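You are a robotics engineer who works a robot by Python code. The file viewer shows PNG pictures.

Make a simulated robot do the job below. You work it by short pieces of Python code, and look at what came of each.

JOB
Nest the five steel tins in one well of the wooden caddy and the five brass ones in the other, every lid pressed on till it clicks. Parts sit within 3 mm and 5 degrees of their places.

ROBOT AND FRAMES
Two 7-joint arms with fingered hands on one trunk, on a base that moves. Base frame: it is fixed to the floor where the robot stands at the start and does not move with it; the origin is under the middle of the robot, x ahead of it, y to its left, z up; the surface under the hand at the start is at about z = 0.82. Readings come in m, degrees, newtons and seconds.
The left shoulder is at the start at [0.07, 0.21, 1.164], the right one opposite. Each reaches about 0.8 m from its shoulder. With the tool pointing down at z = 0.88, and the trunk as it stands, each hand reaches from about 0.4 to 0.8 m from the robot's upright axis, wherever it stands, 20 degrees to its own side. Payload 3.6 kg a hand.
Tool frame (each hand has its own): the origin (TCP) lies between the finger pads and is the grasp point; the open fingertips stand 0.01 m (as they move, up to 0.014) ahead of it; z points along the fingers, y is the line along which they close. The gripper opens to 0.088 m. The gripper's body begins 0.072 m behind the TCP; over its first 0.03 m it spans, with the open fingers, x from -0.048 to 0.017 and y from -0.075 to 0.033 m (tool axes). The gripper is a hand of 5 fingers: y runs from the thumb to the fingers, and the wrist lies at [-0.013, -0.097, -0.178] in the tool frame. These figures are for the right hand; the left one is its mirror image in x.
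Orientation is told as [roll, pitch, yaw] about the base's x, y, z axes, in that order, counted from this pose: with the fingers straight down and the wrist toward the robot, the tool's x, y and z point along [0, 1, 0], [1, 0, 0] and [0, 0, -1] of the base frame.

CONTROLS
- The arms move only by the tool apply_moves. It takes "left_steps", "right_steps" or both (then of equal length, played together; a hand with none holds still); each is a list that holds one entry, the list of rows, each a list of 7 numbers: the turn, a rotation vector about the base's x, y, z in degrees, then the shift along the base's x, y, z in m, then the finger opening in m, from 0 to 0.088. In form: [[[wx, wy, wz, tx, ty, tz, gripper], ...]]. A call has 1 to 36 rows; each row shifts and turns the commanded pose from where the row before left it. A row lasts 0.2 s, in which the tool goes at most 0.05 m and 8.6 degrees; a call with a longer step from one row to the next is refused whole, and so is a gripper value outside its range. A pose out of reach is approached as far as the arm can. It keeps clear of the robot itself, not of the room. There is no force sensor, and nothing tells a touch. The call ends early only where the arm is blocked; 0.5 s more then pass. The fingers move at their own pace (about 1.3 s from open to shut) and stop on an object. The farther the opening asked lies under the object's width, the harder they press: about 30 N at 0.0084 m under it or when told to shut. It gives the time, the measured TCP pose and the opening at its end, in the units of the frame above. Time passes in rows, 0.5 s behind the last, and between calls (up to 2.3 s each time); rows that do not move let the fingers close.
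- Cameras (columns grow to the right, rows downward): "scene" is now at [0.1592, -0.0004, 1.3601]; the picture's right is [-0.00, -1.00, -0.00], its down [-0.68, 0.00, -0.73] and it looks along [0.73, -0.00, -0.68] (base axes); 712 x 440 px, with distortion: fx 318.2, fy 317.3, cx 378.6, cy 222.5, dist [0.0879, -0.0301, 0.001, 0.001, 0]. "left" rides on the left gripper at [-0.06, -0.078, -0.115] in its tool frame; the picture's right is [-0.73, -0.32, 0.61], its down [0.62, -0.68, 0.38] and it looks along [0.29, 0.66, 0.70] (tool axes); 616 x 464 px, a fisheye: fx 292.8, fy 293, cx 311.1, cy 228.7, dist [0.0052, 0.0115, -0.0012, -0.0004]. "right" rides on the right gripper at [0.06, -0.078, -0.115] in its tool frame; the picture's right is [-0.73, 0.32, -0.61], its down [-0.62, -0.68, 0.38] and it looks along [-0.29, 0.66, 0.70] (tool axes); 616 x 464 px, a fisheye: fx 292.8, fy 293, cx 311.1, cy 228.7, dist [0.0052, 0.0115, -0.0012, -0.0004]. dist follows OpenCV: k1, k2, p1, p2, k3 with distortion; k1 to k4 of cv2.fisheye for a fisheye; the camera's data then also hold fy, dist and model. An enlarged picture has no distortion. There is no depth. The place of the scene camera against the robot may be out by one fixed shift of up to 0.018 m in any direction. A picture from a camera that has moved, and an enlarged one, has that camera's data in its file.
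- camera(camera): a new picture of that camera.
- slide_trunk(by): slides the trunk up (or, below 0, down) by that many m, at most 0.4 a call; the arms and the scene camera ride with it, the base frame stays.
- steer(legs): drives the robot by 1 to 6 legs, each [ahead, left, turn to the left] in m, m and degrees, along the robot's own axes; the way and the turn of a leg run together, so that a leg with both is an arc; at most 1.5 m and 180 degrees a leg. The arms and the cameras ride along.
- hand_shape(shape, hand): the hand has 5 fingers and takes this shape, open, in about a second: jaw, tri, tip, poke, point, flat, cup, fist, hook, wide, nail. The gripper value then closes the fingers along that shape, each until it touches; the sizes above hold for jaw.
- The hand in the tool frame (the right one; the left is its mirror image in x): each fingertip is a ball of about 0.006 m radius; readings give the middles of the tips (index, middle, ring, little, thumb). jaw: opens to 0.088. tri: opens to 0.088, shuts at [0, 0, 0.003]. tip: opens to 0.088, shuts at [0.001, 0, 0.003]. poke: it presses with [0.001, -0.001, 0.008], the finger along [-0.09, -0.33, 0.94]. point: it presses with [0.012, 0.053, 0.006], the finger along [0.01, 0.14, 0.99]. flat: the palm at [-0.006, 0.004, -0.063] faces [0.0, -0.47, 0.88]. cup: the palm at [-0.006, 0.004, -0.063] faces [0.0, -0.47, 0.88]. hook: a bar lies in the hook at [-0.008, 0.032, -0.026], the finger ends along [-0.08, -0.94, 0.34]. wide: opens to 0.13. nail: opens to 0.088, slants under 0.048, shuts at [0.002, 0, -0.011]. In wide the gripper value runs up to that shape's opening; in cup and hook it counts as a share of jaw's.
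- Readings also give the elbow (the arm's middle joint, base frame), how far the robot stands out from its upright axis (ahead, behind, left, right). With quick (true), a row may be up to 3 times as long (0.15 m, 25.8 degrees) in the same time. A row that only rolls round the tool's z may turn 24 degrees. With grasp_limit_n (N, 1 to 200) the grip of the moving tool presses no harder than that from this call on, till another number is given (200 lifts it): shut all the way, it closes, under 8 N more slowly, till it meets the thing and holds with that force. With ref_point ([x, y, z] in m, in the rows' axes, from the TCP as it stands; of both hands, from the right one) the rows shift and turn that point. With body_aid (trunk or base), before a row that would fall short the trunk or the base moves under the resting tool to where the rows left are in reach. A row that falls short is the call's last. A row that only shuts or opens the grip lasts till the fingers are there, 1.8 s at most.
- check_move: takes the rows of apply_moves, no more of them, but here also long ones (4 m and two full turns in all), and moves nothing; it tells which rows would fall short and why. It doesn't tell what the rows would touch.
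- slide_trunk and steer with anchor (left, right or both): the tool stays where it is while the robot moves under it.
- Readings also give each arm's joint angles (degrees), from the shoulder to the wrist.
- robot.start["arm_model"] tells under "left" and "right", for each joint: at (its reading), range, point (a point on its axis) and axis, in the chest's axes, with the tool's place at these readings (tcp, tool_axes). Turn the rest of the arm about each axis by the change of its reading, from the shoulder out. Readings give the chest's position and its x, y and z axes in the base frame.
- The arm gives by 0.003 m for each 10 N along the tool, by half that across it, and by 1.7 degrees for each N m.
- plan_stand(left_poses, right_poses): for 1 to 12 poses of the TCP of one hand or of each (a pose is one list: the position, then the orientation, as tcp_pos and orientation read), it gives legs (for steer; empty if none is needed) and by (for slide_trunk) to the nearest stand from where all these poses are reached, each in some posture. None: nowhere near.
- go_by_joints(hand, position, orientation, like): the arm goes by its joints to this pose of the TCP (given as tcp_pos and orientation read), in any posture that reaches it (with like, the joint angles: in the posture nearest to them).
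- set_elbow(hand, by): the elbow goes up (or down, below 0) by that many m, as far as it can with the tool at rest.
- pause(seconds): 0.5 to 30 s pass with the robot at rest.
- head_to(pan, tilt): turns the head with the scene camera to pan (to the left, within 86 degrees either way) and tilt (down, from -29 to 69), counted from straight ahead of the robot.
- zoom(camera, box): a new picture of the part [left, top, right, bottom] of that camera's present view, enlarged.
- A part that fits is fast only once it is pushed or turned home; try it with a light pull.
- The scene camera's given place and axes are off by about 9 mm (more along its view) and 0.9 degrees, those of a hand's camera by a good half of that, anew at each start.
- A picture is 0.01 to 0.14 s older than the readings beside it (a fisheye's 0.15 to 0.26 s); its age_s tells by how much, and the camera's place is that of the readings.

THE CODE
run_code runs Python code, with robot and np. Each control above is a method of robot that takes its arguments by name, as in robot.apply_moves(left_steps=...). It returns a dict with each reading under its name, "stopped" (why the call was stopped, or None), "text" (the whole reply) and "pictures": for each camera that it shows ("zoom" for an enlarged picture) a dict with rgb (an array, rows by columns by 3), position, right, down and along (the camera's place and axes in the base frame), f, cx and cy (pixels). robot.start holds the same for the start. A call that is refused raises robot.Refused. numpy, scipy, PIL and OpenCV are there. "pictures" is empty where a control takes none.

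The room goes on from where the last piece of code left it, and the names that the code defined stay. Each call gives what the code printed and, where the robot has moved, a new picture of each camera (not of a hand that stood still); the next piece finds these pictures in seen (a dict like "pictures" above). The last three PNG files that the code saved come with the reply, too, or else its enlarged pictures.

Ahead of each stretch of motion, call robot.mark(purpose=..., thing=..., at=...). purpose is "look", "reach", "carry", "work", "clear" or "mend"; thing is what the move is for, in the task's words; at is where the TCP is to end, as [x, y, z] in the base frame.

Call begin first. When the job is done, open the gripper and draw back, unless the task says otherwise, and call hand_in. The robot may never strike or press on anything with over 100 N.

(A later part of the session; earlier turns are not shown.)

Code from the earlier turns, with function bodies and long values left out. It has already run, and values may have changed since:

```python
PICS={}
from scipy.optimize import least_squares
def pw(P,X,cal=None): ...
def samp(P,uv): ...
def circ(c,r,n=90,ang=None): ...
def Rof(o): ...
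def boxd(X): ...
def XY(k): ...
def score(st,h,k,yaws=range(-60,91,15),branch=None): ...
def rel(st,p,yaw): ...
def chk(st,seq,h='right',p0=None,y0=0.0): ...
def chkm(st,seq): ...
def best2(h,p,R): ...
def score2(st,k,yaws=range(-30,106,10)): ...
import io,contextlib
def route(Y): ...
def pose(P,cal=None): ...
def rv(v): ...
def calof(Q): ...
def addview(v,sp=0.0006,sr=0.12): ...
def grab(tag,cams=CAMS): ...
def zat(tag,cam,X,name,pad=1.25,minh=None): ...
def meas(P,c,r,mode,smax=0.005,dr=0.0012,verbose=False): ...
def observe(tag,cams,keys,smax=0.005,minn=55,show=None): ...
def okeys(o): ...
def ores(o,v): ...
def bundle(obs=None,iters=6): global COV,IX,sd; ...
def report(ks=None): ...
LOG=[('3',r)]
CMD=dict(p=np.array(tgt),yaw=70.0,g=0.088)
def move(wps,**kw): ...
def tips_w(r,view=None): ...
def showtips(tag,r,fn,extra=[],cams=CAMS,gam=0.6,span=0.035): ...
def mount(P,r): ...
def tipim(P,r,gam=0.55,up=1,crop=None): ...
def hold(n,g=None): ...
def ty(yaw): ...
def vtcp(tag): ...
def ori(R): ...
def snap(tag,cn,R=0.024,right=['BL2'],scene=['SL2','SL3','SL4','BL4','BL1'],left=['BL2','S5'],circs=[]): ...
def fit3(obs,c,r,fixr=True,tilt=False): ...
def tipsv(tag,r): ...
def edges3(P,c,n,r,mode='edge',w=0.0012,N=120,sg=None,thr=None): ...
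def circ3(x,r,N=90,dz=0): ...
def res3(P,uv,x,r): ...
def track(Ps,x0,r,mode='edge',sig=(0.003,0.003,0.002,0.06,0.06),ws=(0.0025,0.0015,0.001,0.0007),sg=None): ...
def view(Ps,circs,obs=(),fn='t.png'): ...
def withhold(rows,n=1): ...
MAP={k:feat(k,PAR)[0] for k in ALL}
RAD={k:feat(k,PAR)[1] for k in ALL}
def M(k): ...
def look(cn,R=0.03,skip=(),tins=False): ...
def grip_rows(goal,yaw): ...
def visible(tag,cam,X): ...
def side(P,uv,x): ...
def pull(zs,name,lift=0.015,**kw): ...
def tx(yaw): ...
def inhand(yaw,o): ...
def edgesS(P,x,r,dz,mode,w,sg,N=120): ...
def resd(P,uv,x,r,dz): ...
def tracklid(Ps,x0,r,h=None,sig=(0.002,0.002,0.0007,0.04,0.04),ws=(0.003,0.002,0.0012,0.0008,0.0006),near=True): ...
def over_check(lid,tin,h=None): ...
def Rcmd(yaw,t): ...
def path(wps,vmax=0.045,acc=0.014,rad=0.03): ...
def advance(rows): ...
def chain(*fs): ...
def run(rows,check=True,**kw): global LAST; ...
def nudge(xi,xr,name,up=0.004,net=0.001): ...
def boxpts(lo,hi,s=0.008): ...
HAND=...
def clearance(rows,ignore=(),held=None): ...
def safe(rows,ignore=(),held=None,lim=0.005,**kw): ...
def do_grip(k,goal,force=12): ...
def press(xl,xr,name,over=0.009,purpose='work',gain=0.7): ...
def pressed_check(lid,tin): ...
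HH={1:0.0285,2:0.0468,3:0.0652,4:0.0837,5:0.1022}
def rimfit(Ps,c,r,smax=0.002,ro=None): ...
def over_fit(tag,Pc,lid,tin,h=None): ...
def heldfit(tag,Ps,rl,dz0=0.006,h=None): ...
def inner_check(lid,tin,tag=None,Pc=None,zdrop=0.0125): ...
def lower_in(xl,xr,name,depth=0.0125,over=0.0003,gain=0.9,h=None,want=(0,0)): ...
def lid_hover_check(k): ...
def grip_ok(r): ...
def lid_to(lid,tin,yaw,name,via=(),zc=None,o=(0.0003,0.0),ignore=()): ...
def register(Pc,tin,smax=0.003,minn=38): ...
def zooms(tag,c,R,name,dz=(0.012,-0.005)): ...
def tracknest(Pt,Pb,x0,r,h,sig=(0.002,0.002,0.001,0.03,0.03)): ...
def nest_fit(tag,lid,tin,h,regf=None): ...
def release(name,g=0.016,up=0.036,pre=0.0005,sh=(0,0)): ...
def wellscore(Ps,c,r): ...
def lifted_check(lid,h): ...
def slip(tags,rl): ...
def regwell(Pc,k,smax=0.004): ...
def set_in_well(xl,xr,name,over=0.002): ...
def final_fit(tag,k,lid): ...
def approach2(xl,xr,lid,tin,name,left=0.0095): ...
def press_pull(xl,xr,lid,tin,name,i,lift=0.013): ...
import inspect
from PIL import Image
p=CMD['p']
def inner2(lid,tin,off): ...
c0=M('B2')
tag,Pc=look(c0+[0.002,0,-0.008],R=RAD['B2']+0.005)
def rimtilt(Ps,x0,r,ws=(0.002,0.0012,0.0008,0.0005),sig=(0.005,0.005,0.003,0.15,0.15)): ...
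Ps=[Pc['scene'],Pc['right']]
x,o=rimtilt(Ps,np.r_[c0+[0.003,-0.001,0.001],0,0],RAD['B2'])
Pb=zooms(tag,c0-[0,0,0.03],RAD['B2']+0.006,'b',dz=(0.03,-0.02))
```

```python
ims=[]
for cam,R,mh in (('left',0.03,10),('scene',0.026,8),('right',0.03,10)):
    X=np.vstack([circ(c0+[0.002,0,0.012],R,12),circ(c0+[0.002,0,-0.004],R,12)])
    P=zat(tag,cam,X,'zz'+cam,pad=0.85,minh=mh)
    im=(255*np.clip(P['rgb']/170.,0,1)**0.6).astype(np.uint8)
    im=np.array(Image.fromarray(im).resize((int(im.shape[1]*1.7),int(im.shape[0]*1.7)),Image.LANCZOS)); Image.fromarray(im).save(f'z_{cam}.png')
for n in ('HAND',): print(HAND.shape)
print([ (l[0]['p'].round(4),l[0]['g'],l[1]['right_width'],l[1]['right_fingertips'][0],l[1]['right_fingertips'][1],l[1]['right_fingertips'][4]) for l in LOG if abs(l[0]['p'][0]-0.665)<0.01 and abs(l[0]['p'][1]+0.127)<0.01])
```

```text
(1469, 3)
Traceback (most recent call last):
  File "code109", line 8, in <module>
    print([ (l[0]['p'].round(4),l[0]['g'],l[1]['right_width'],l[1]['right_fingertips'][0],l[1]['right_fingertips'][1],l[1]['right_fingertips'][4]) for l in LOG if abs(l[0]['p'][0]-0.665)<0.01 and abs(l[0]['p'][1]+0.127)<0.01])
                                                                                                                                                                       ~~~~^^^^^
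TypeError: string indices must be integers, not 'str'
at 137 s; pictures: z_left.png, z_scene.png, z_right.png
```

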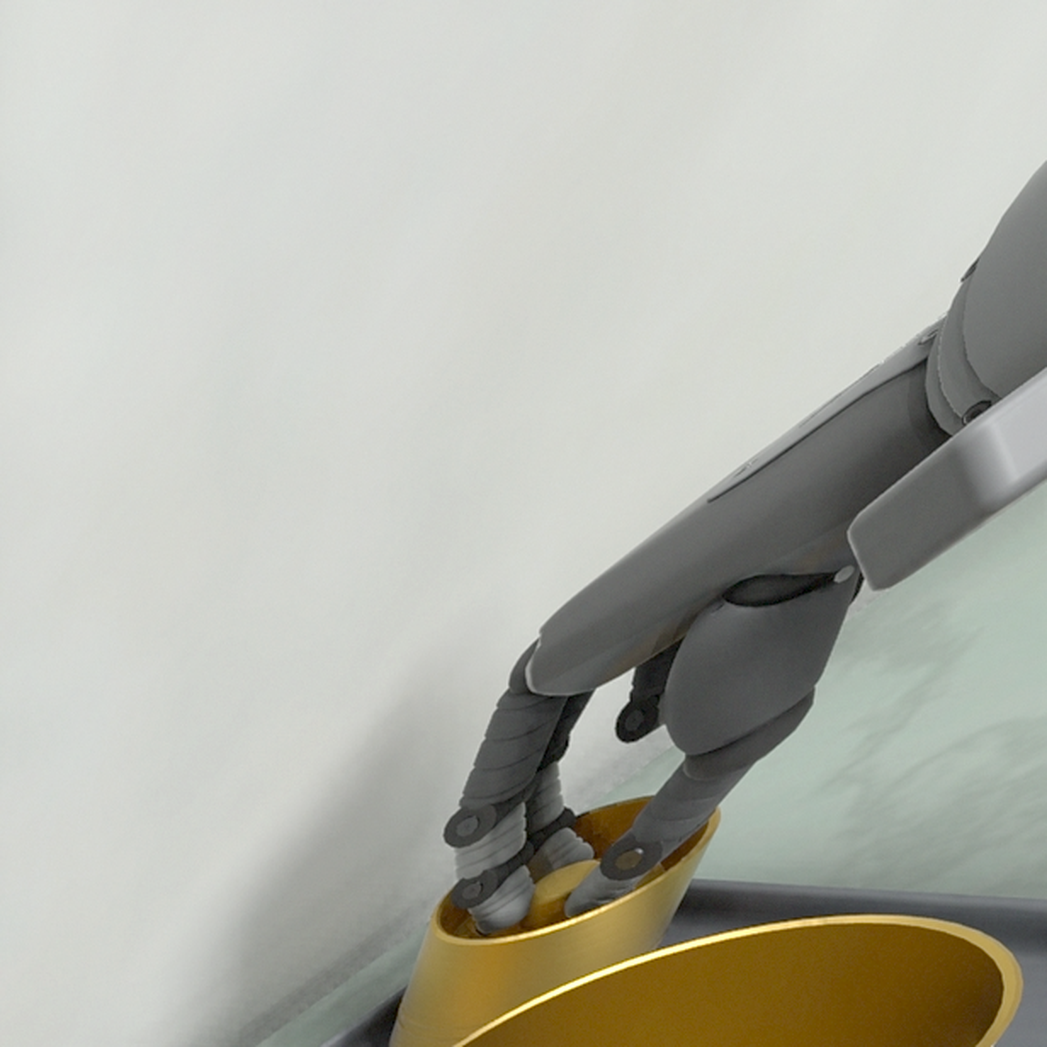

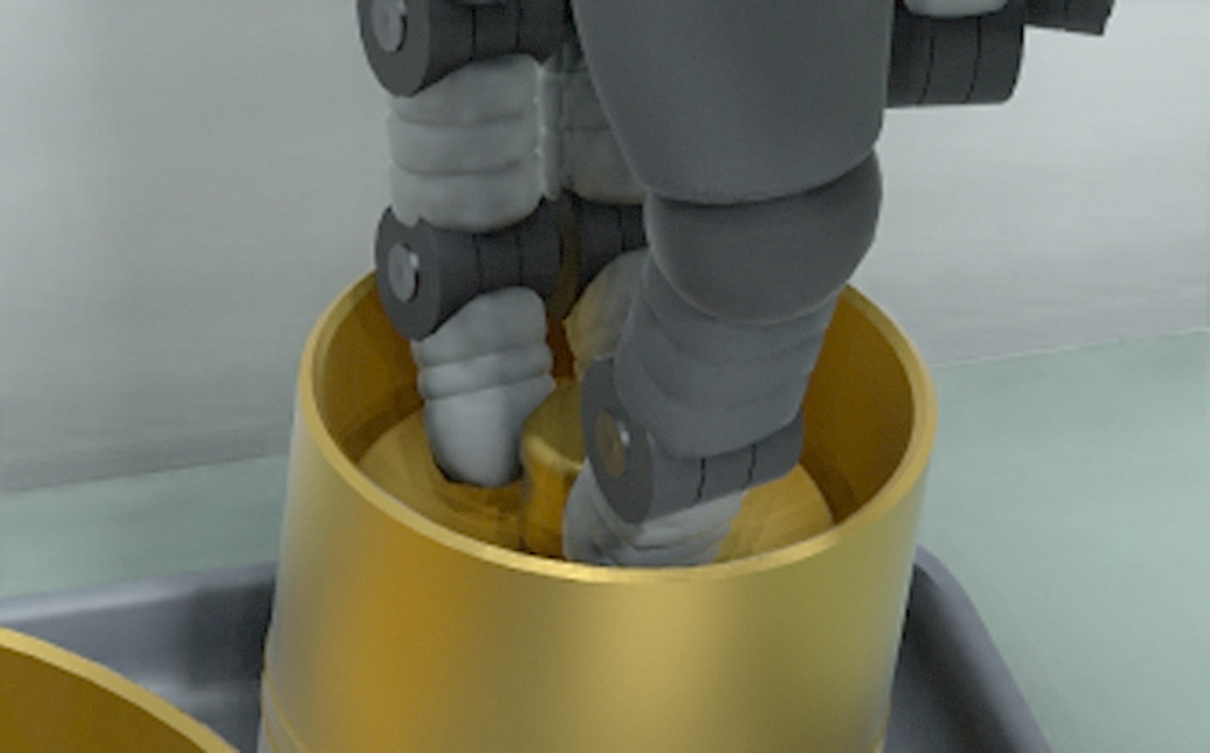

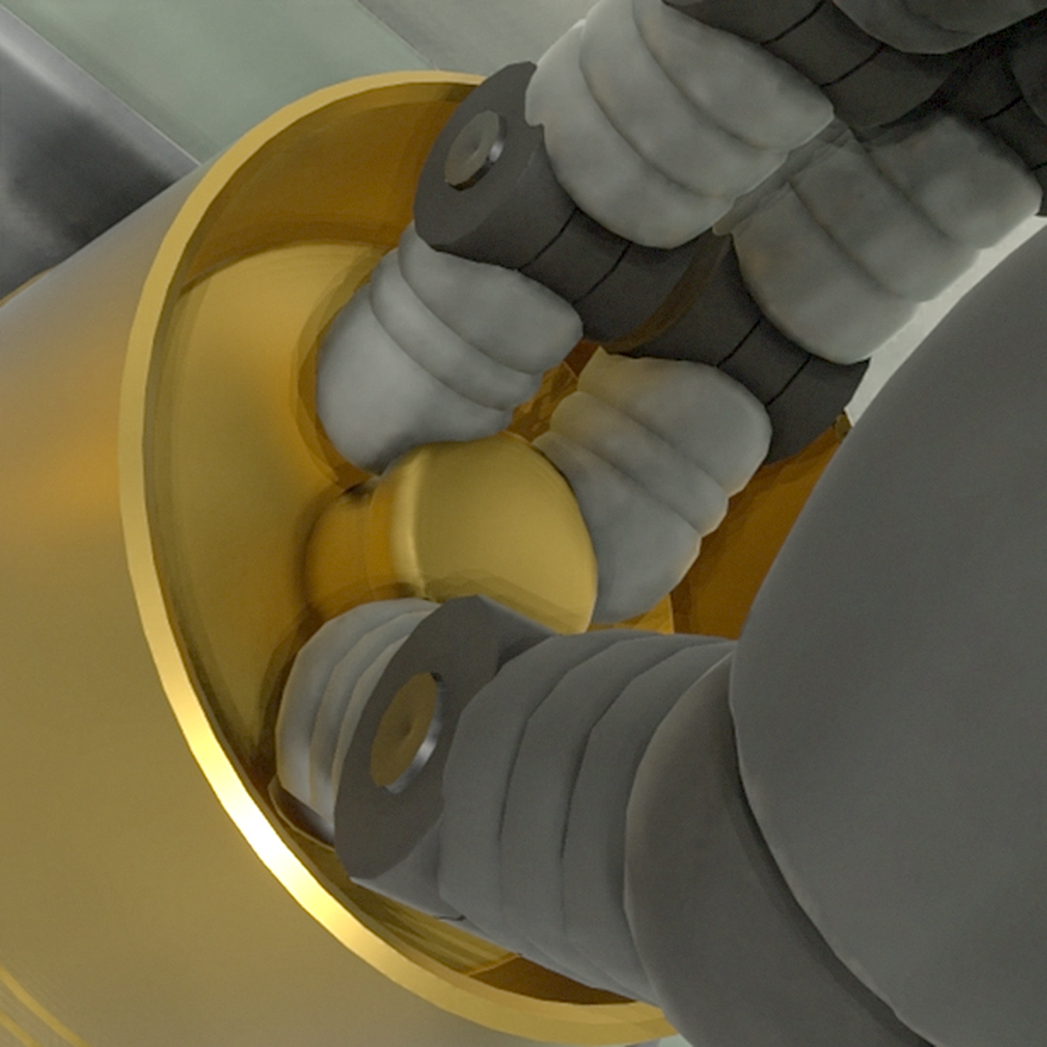

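```python
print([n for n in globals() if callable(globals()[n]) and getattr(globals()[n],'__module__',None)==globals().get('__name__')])
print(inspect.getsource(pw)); 
Z={cam:PICS['zz'+cam] for cam in ('left','scene','right')}
pt,Rt=vtcp(tag)
def tri(obs):
    f=lambda X: np.concatenate([(pw(Z[c],X[None])[0]-np.array(uv)/1.7)*wgt for c,uv,wgt in obs])
    s=least_squares(f,pt.copy(),x_scale=0.001); return s.x,s.fun.round(1)
for name,obs in (('idx DIP cap',[('scene',(402,272),1),('right',(475,150),1),('left',(475,890),0.3)]),('thumb IP cap',[('scene',(612,445),1),('right',(408,733),1),('left',(630,858),0.3)])):
    X,e=tri(obs); print(name,X,e,'tool',(Rt.T@(X-pt)*1000).round(1))
print('rim centre in tool',(Rt.T@(x[:3]-pt)*1000).round(1))
for c,r in LOG:
    if isinstance(r,dict) and 'p' in c and abs(c['p'][0]-0.665)<0.012 and abs(c['p'][1]+0.127)<0.012: print(c['p'].round(4),c['yaw'],c['g'],r['right_width'],r['right_fingertips'][0],r['right_fingertips'][1],r['right_fingertips'][4])
```

```text
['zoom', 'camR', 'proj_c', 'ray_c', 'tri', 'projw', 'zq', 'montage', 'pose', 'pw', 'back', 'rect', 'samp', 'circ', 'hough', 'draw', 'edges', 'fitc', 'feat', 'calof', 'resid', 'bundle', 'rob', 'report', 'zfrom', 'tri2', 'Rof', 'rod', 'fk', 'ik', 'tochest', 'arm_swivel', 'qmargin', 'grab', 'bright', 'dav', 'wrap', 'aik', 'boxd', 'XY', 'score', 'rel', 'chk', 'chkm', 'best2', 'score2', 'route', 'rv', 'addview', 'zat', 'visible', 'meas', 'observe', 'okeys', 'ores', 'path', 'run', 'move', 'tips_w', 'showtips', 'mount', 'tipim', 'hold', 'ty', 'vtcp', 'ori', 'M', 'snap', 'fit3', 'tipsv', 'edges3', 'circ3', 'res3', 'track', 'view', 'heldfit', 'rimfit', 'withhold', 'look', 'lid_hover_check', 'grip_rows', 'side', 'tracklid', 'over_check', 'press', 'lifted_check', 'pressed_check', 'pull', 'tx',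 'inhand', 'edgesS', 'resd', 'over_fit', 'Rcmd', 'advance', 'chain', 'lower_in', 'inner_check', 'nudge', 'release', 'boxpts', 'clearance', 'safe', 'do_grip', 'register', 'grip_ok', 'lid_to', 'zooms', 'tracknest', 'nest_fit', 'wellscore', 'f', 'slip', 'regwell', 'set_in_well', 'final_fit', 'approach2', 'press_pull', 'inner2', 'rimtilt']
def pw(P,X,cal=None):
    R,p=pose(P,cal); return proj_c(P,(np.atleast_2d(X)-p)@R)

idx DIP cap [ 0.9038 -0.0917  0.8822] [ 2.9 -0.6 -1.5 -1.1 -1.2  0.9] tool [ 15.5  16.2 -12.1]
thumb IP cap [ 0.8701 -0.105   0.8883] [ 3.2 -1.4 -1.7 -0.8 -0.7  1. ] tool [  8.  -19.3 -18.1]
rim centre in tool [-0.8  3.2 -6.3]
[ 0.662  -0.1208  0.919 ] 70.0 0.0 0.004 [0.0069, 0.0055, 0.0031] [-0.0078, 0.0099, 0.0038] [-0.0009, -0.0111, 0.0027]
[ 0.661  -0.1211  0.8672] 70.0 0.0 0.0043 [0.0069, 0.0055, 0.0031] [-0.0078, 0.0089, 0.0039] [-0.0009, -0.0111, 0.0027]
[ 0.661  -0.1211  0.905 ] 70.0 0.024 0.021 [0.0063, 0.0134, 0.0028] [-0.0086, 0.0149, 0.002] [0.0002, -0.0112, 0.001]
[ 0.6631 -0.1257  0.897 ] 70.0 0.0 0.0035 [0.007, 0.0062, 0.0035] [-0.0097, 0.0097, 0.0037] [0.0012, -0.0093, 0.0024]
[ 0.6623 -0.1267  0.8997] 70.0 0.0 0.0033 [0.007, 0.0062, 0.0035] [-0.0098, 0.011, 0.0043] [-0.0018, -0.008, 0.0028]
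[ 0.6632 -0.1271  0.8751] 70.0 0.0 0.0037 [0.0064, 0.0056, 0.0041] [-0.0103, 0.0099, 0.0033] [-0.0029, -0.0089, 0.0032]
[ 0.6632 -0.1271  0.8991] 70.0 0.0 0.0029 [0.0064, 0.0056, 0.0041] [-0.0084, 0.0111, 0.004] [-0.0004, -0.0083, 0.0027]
at 137 s; pictures: none, as the robot has not moved
```

```python
p=CMD['p']; robot.mark(purpose='mend',thing='closed brass tin 1 in brass tin 2',at=[float(p[0]-0.001),float(p[1]),float(p[2]+0.0055)])
r=run([[0.,0,0,-0.0008,0.0,0.002,0.0],[0.,0,0,-0.0002,0.0,0.0035,0.0]]+hold(2,0.0))
def inner3(lid,tin,off,guess=(0,0,0)):
    c=M(tin); tag,Pc=look(c+[0,0,-0.006],R=RAD[tin]+0.005); Ps=[Pc[k] for k in ('scene','right') if k in Pc]
    xr,o=rimtilt(Ps,np.r_[c+guess,0,0],RAD[tin]); print('rim vs map',((xr[:3]-c)*1000).round(2),np.degrees(xr[3:]).round(1),[len(a[1]) for a in o])
    pt,Rt=vtcp(tag); kp=pt+Rt@np.array(off); print('pred-rim',((kp-xr[:3])*1000).round(2))
    xi,oi=tracklid(Ps,np.r_[kp,0,0],RAD[lid],sig=(0.001,0.001,0.0005,0.005,0.005),near=False)
    print('inner-rim',((xi-xr)[:3]*1000).round(2),[len(a[1]) for a in oi])
    view(list(Pc.values()),[(circ3(xi,RAD[lid]),(0,0,255)),(circ3(xi,0.007,dz=0.01),(0,0,255)),(circ3(xr,RAD[tin]+0.0007),(0,255,255))],oi); return tag,Pc,xi,xr
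tag,Pc,xi,xr2=inner3('BL1','B2',(-0.0003,0.0015,0.0066),(0.001,-0.0004,0))
```

```text
t=138.1 rows=4 stopped=None cmd=[ 0.8909 -0.1079  0.8751] tilt=[ 0. -0.] tcp-cmd=[-1.9  0.1  0.7] ori=[0.1, 0.2, 9.8] w=0.0091 q=[85.5, 36.3, -107.9, 44.6, 87.9, -37.8, 23.7]
   tips [0.0081, 0.0094, 0.0028] [-0.0071, 0.0098, 0.0029] [0.0002, -0.0104, 0.0018]
tag 60 refs ['right_BL3', 'scene_BL4', 'scene_B3', 'scene_B5', 'left_BL2', 'left_BL5']
vtcp [ 0.8895 -0.1081  0.8755] [0.13 0.27 9.79] -cmd [-1.3 -0.3  0.4]
rim vs map [1.57 0.35 0.11] [-0.6 -0.2] [48, 75, 29, 47]
pred-rim [-1.79  0.35 -6.39]
inner-rim [-1.55  1.35 -6.  ] [31, 12]
at 138 s; pictures: scene, right, t.png
```

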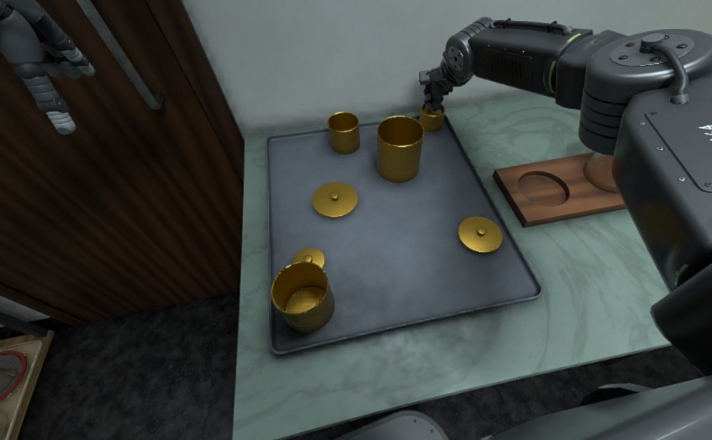

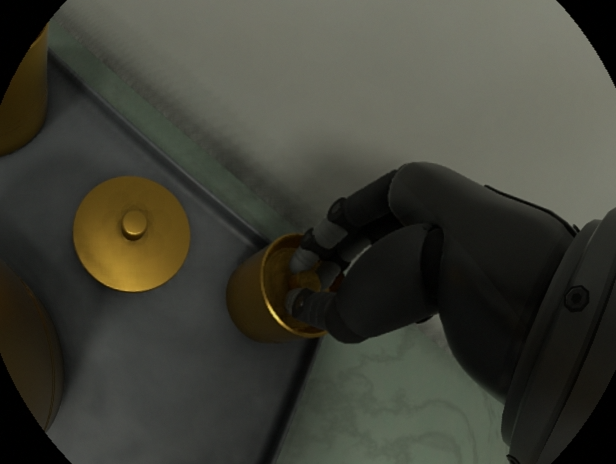

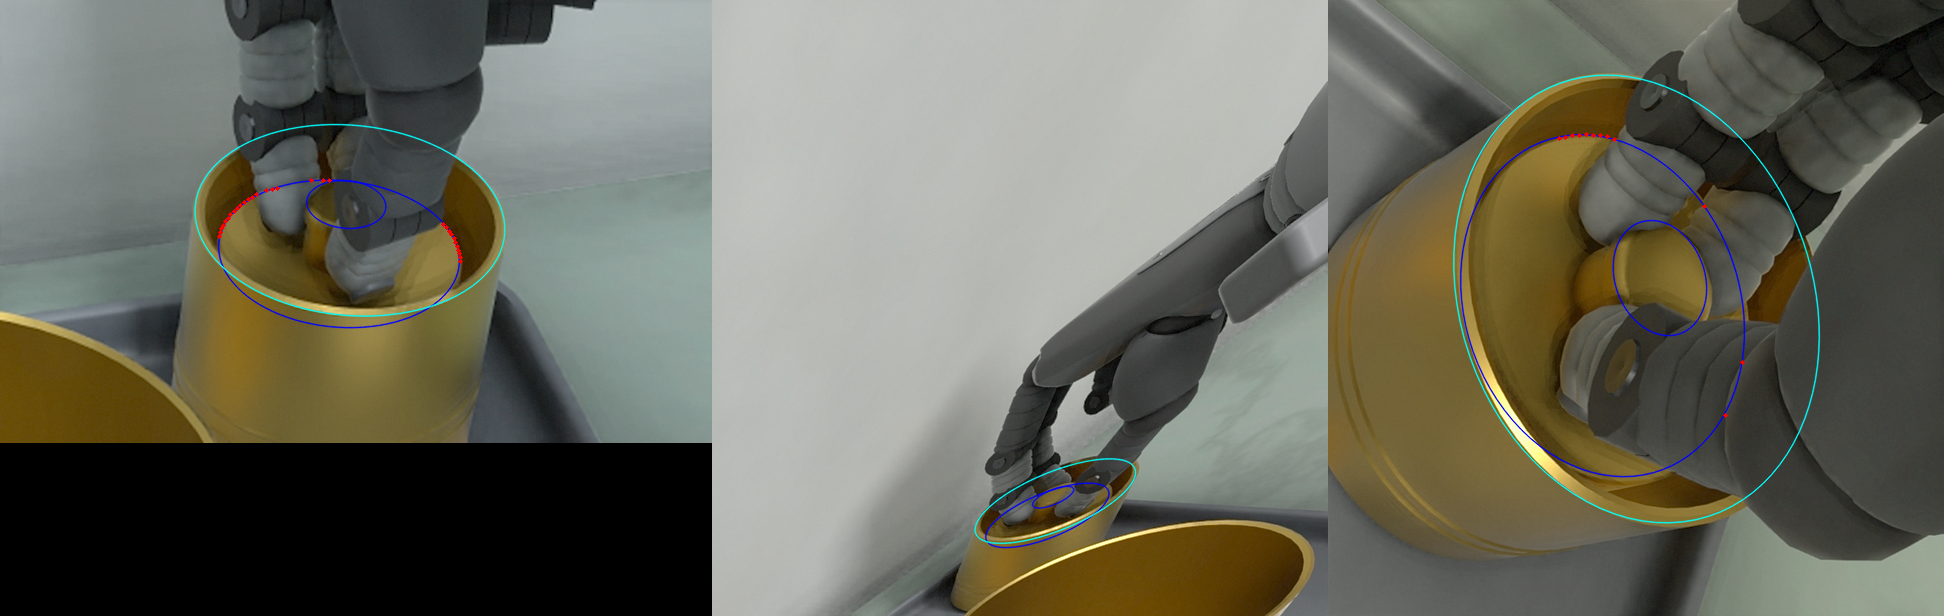

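```python
MAP['B2']=np.r_[xr2[:2],MAP['B2'][2]]
p=CMD['p'].copy(); g=0.0135; name='closed brass tin 1 in brass tin 2'
robot.mark(purpose='clear',thing=name,at=[float(p[0]+0.0015),float(p[1]-0.0007),float(p[2]+0.032)])
rows=chain(lambda:[[0.,0,0,0.0015,-0.0007,0.0,0.0]]+hold(1,0.0),lambda:hold(1,g)+hold(1,g),
   lambda:path([(p[0]+0.0012,p[1]-0.0007,p[2]+0.010,10,g,0.007),(p[0]+0.001,p[1]-0.0007,p[2]+0.032,10,g,0.02)],rad=0.003),lambda:hold(2,g))
r=run(rows)
c=M('B2'); tag,Pc=look(c+[0,0,-0.006],R=RAD['B2']+0.005); Ps=[Pc[k] for k in ('scene','right') if k in Pc]
xr,o=rimtilt(Ps,np.r_[c,0,0],RAD['B2']); print('rim vs map',((xr[:3]-c)*1000).round(2),np.degrees(xr[3:]).round(1),[len(a[1]) for a in o])
MAP['B2']=np.r_[xr[:2],MAP['B2'][2]]
tag,Pc,xi,xr2=inner_check('BL1','B2',tag,Pc)
```

```text
t=141.0 rows=10 stopped=None cmd=[ 0.8919 -0.1086  0.9071] tilt=[ 0. -0.] tcp-cmd=[-1.4 -0.   0.4] ori=[0.1, 0.2, 9.8] w=0.0138 q=[88.6, 37.6, -106.7, 46.6, 87.3, -41.4, 23.5]
   tips [0.0082, 0.0118, 0.003] [-0.0077, 0.0107, 0.0028] [0.0002, -0.0123, 0.0018]
tag 61 refs ['right_BL3', 'scene_BL4', 'scene_B3', 'scene_B5', 'left_BL2', 'left_BL5']
vtcp [ 0.8916 -0.1091  0.9078] [0.23 0.07 9.81] -cmd [-0.3 -0.6  0.7]
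rim vs map [-0.74 -0.27 -0.42] [1.4 0.4] [53, 53, 31, 36]
   scene rim vs map [0.2 0.3 0. ] [58, 49]
   left rim vs map [ 2.  -0.8  0.1] [40, 33]
   right rim vs map [ 0.1 -0.   0. ] [42, 33]
   vtcp-cmd [-0.2 -0.2  0.7]
inner-rim [ -0.25  -0.3  -12.39] [-0.  0.] [3, 8]
at 141 s; pictures: scene, right, t.png
```

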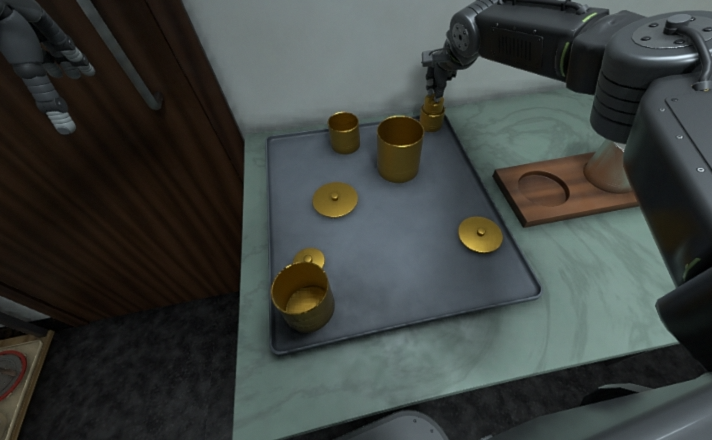

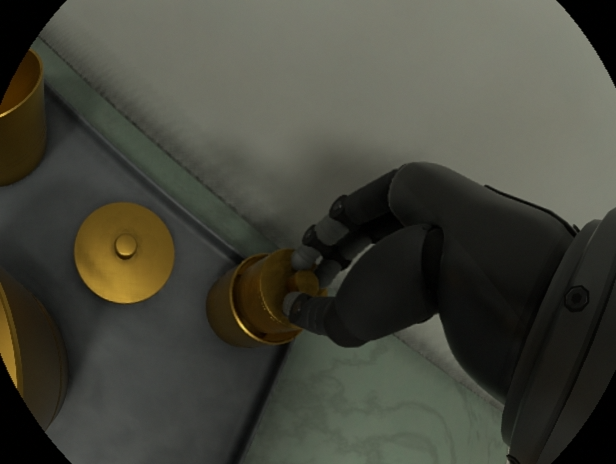

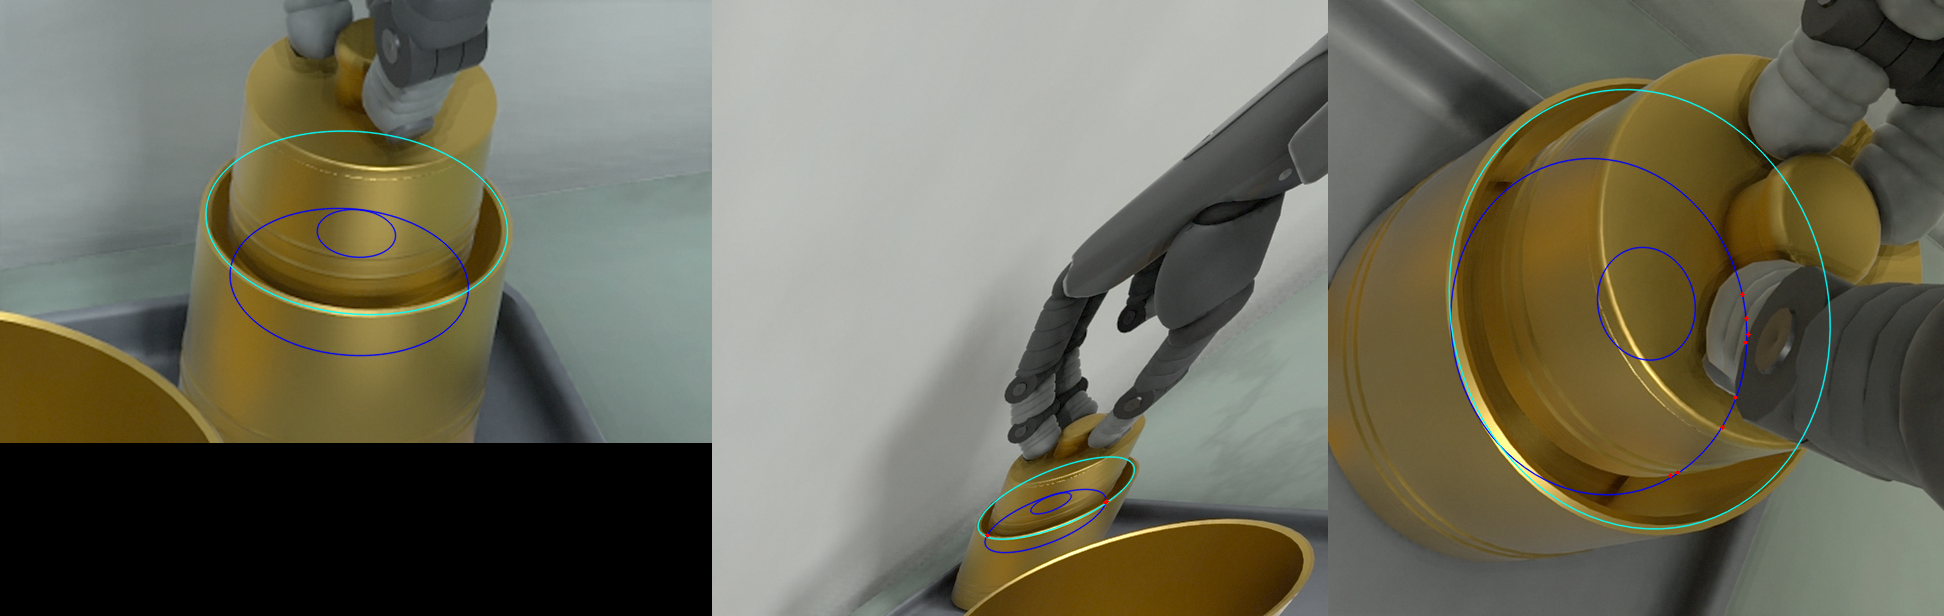

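```python
xl,xr=nest_fit(tag,'BL1','B2',HH[1])
print([ (c['g'],r['right_width']) for c,r in LOG if isinstance(r,dict) and 'p' in c and 0.012<c['g']<0.02])
```

```text
scene rim vs map [0.3 0.1 0. ] [55, 47]
   right rim vs map [0.1 0.3 0. ] [41, 34]
   vtcp-cmd [-0.1 -0.4  0.7]
lid [ 0.8929 -0.1081  0.9001] tilt [-0.04 -0.45] [21, 26, 22, 7, 28, 37] in tool [0.64 1.24 7.65]
lid-rim [ 0.53  0.53 24.91] bottom-rim [ 0.55  0.76 -3.59]
[(0.016, 0.0153), (0.016, 0.0175), (0.016, 0.0168), (0.0135, 0.0138)]
at 141 s; pictures: t1.png, t2.png
```

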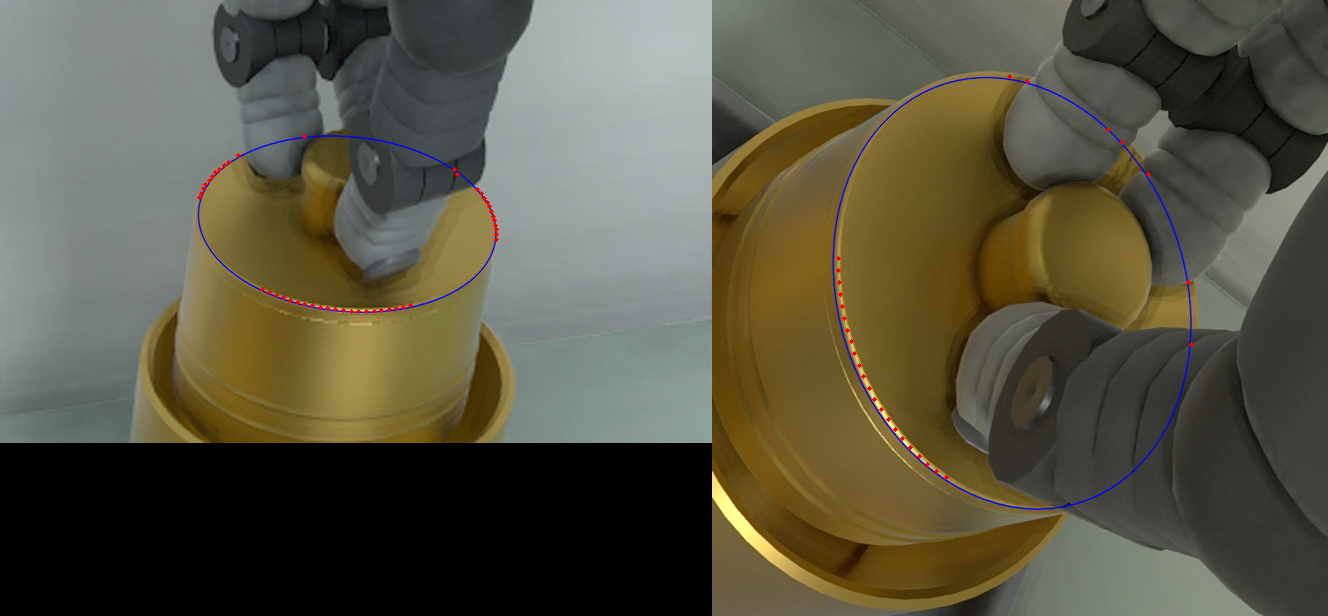

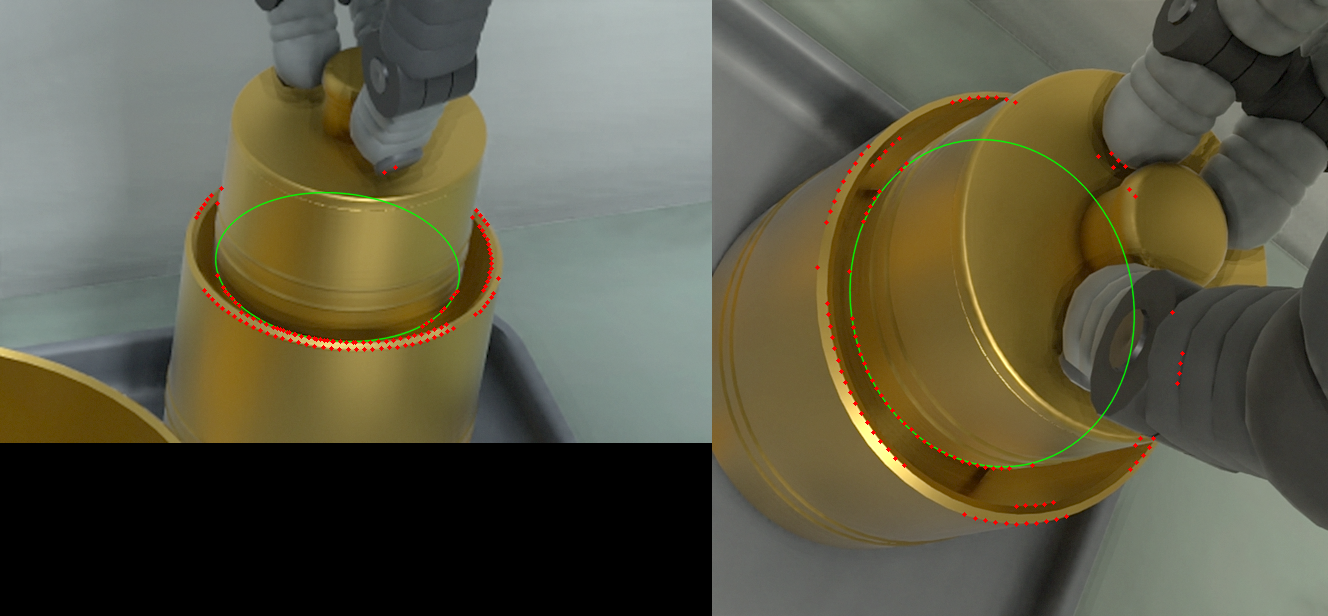

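```python
p=CMD['p'].copy(); g0=0.0135; g=0.0172; name='closed brass tin 1 in brass tin 2'
robot.mark(purpose='mend',thing=name,at=[float(p[0]+0.0003),float(p[1]+0.0003),0.8751])
rows=chain(lambda:path([(p[0]+0.0003,p[1]+0.0003,0.884,10,g0,0.012),(p[0]+0.0003,p[1]+0.0003,0.8751,10,g0,0.005)],rad=0.003,acc=0.008),lambda:hold(1,g0),lambda:hold(3,g))
r=run(rows)
c=M('B2'); tag,Pc=look(c+[0,0,-0.006],R=RAD['B2']+0.005); Ps=[Pc[k] for k in ('scene','right') if k in Pc]
xr,o=rimtilt(Ps,np.r_[c,0,0],RAD['B2']); print('rim vs map',((xr[:3]-c)*1000).round(2),np.degrees(xr[3:]).round(1),[len(a[1]) for a in o])
view(list(Pc.values()),[(circ3(xr,RAD['B2']+0.0007),(0,255,255)),(circ3(xr,RAD['BL1'],dz=-0.0125),(0,0,255)),(circ3(xr,0.007,dz=-0.0025),(0,0,255))],[])
```

```text
t=143.3 rows=8 stopped=None cmd=[ 0.8922 -0.1083  0.8751] tilt=[ 0. -0.] tcp-cmd=[-1.9 -1.1  0.6] ori=[0.1, 0.2, 9.8] w=0.0155 q=[84.5, 36.0, -105.7, 43.4, 87.2, -38.5, 22.4]
   tips [0.0091, 0.0137, 0.0035] [-0.0078, 0.0136, 0.0028] [-0.0004, -0.015, 0.0023]
tag 62 refs ['right_BL3', 'scene_BL4', 'scene_B3', 'scene_B5', 'left_BL2', 'left_BL5']
vtcp [ 0.8915 -0.1094  0.8758] [0.22 0.17 9.87] -cmd [-0.7 -1.2  0.7]
rim vs map [ 0.59 -0.4   0.75] [-2.4  1.7] [51, 34, 53, 20]
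at 143 s; pictures: scene, right, t.png
```

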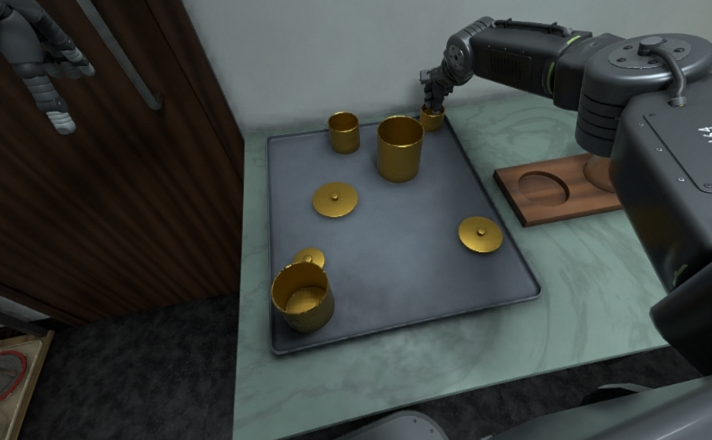

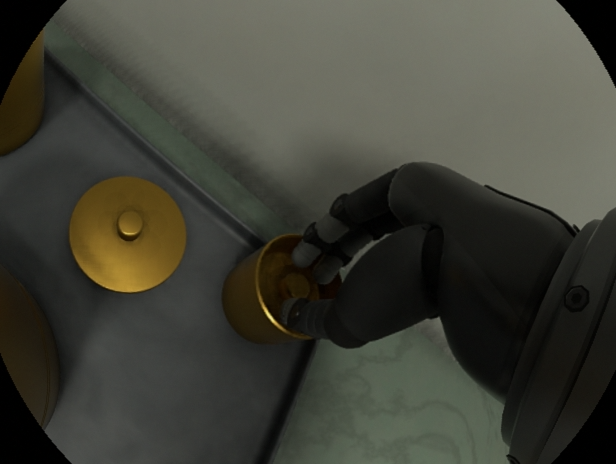

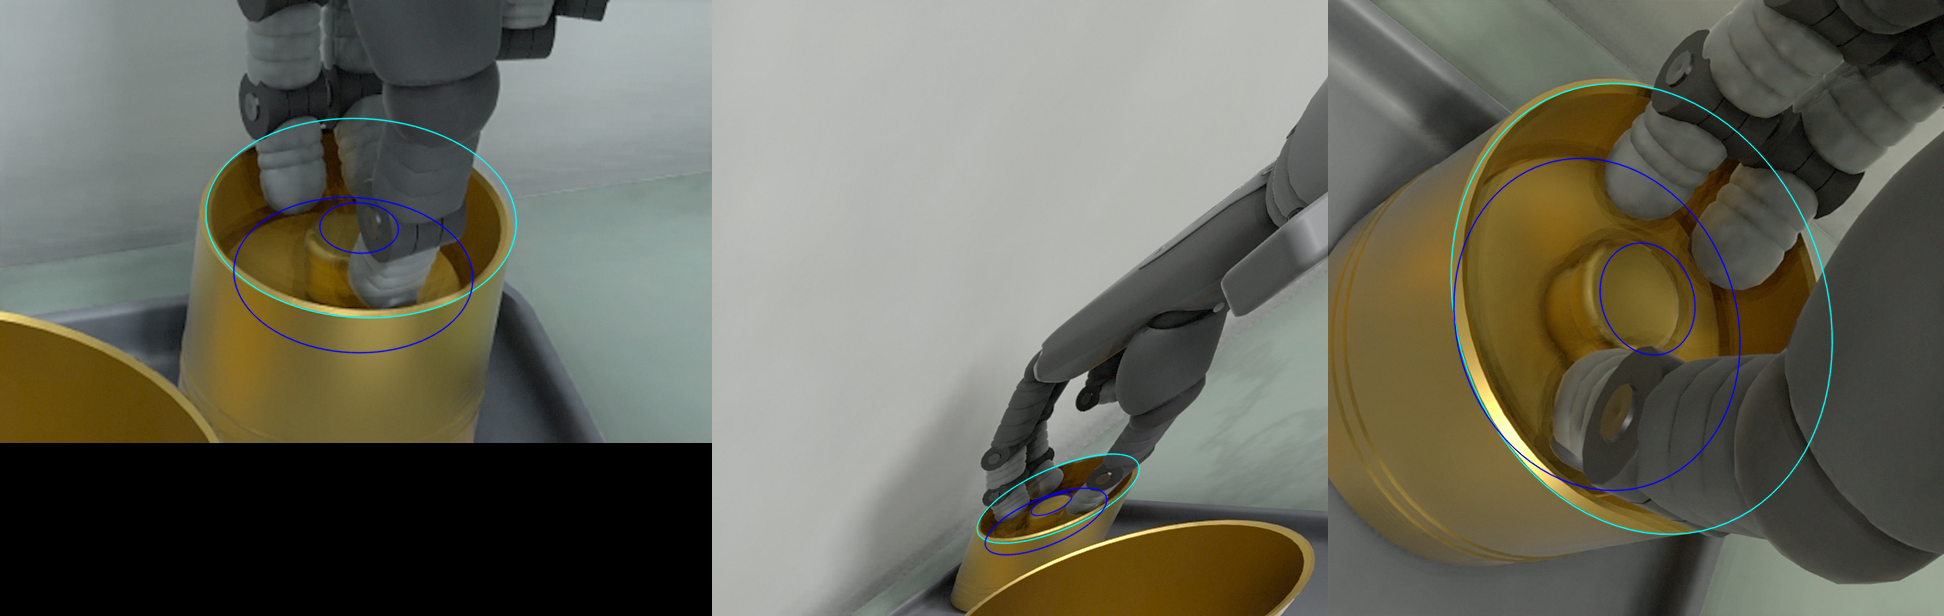

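```python
tag,Pc,xi,xr=inner_check('BL1','B2',tag,Pc)
def knobfit(Ps,x0,rk=0.0068):
    x=np.array(x0,float)
    return x
print(xr, M('B2'))
view(list(Pc.values()),[],[],'t2.png')
```

```text
scene rim vs map [0.1 0.4 0.1] [63, 60]
   left rim vs map [ 1.7 -1.1  0.1] [35, 36]
   right rim vs map [0.4 0.2 0. ] [42, 32]
   vtcp-cmd [-1.  -1.   0.6]
inner-rim [ -0.75   0.96 -12.62] [0.  0.1] [17, 3, 26]
[ 0.8922 -0.1084  0.8752  0.      0.    ] [ 0.8921 -0.1088  0.8752]
at 143 s; pictures: t.png, t2.png
```

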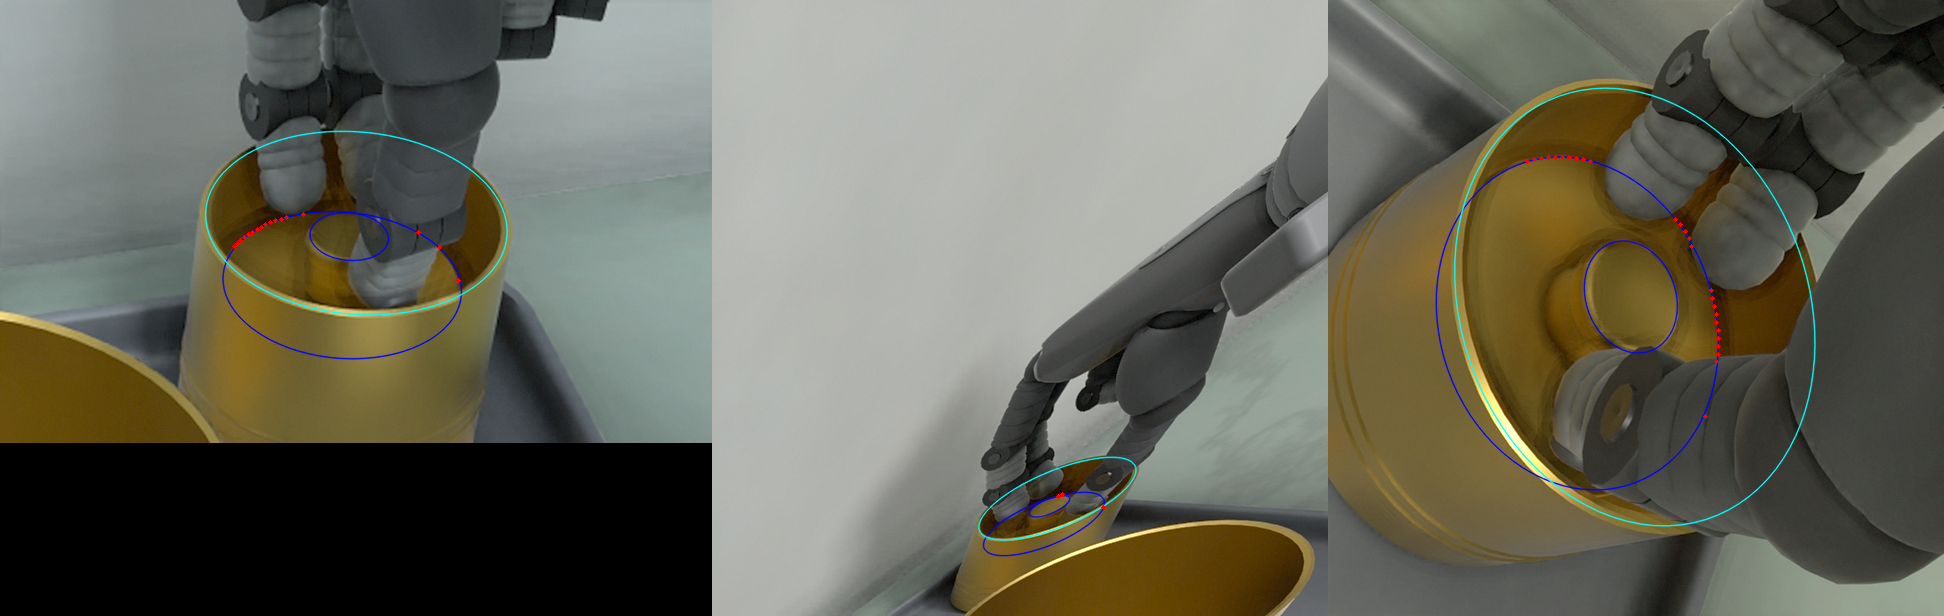

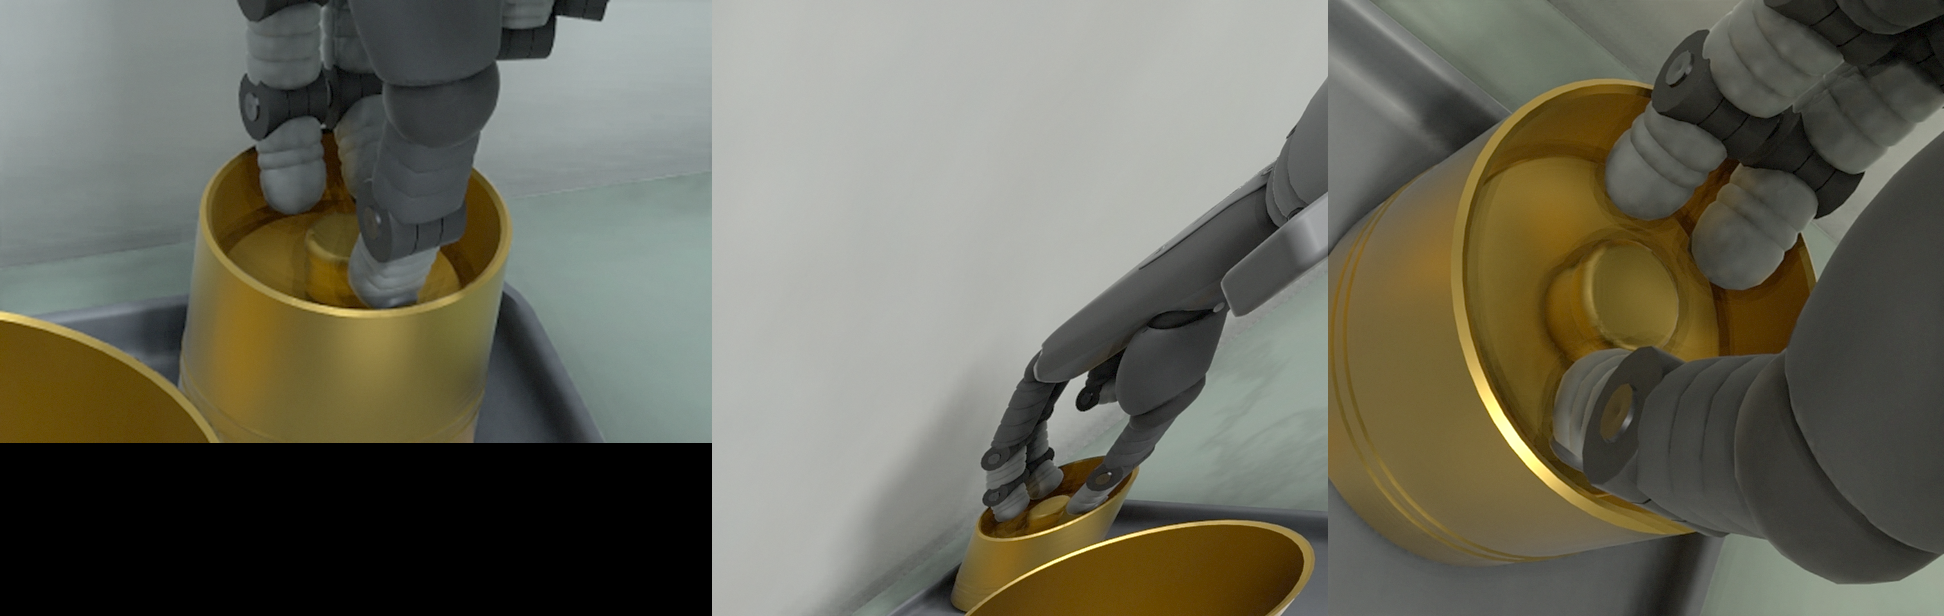

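```python
p=CMD['p'].copy(); g=0.0172; MAP['B2']=np.r_[xr[:2],MAP['B2'][2]]
robot.mark(purpose='clear',thing='closed brass tin 1 in brass tin 2',at=[float(p[0]),float(p[1]),0.905])
r=run(path([(p[0],p[1],p[2]+0.010,10,g,0.007),(p[0],p[1],0.905,10,g,0.02)],rad=0.003)+hold(1,g))
tag,Pc,xi,xr=inner_check('BL1','B2')
c=M('BL2')
for yaw in (70,80,90):
    xy=c[:2]+0.001*ty(yaw)-0.0008*tx(yaw)
    rows=withhold(path([(0.86,-0.09,0.975,14,0.024,0.035),(0.70,0.02,0.975,40,0.024),(xy[0]+0.012,xy[1]-0.008,0.90,yaw,0.024),(xy[0],xy[1],0.863,yaw,0.024,0.02)],rad=[0.035,0.08,0.02]),2)
    print(yaw,len(rows)); clearance(rows); print(robot.check_move(right_steps=[rows+[[0,0,0,0,0,-0.021,0.024]]])['text'][:100])
```

```text
t=144.5 rows=4 stopped=None cmd=[ 0.8922 -0.1083  0.905 ] tilt=[ 0. -0.] tcp-cmd=[-1.4 -0.6  0.2] ori=[0.1, 0.2, 9.7] w=0.0155 q=[87.8, 37.8, -105.2, 46.8, 85.9, -41.8, 23.8]
   tips [0.0091, 0.0137, 0.0035] [-0.0078, 0.0136, 0.0028] [-0.0004, -0.015, 0.0023]
tag 63 refs ['right_BL3', 'scene_BL4', 'scene_B3', 'scene_B5', 'left_BL2', 'left_BL5']
vtcp [ 0.8907 -0.1085  0.905 ] [0.09 0.14 9.79] -cmd [-1.5 -0.2  0. ]
   scene rim vs map [0.  0.2 0.2] [58, 55]
   left rim vs map [ 1.6 -1.7  0.1] [39, 46]
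   right rim vs map [ 1.8 -0.5 -0. ] [50, 53]
   vtcp-cmd [-3.2  0.5  0. ]
inner-rim [ -2.65   1.27 -11.85] [-0.5 -0.4] [39, 10, 46]
70 17
clear mm [('BL2', 9), ('B4', 20), ('wall', 24), ('B2', 27)]
every row is in reach
right fingertips at the last pose, as now bent (base frame): [[0.516, 0.171, 0
80 17
clear mm [('BL2', 9), ('wall', 25), ('B4', 26), ('B2', 28)]
every row is in reach
right fingertips at the last pose, as now bent (base frame): [[0.513, 0.17, 0.
90 18
clear mm [('BL2', 9), ('wall', 25), ('B4', 27), ('B2', 28)]
every row is in reach
right fingertips at the last pose, as now bent (base frame): [[0.511, 0.169, 0
at 144 s; pictures: scene, right, t.png
```

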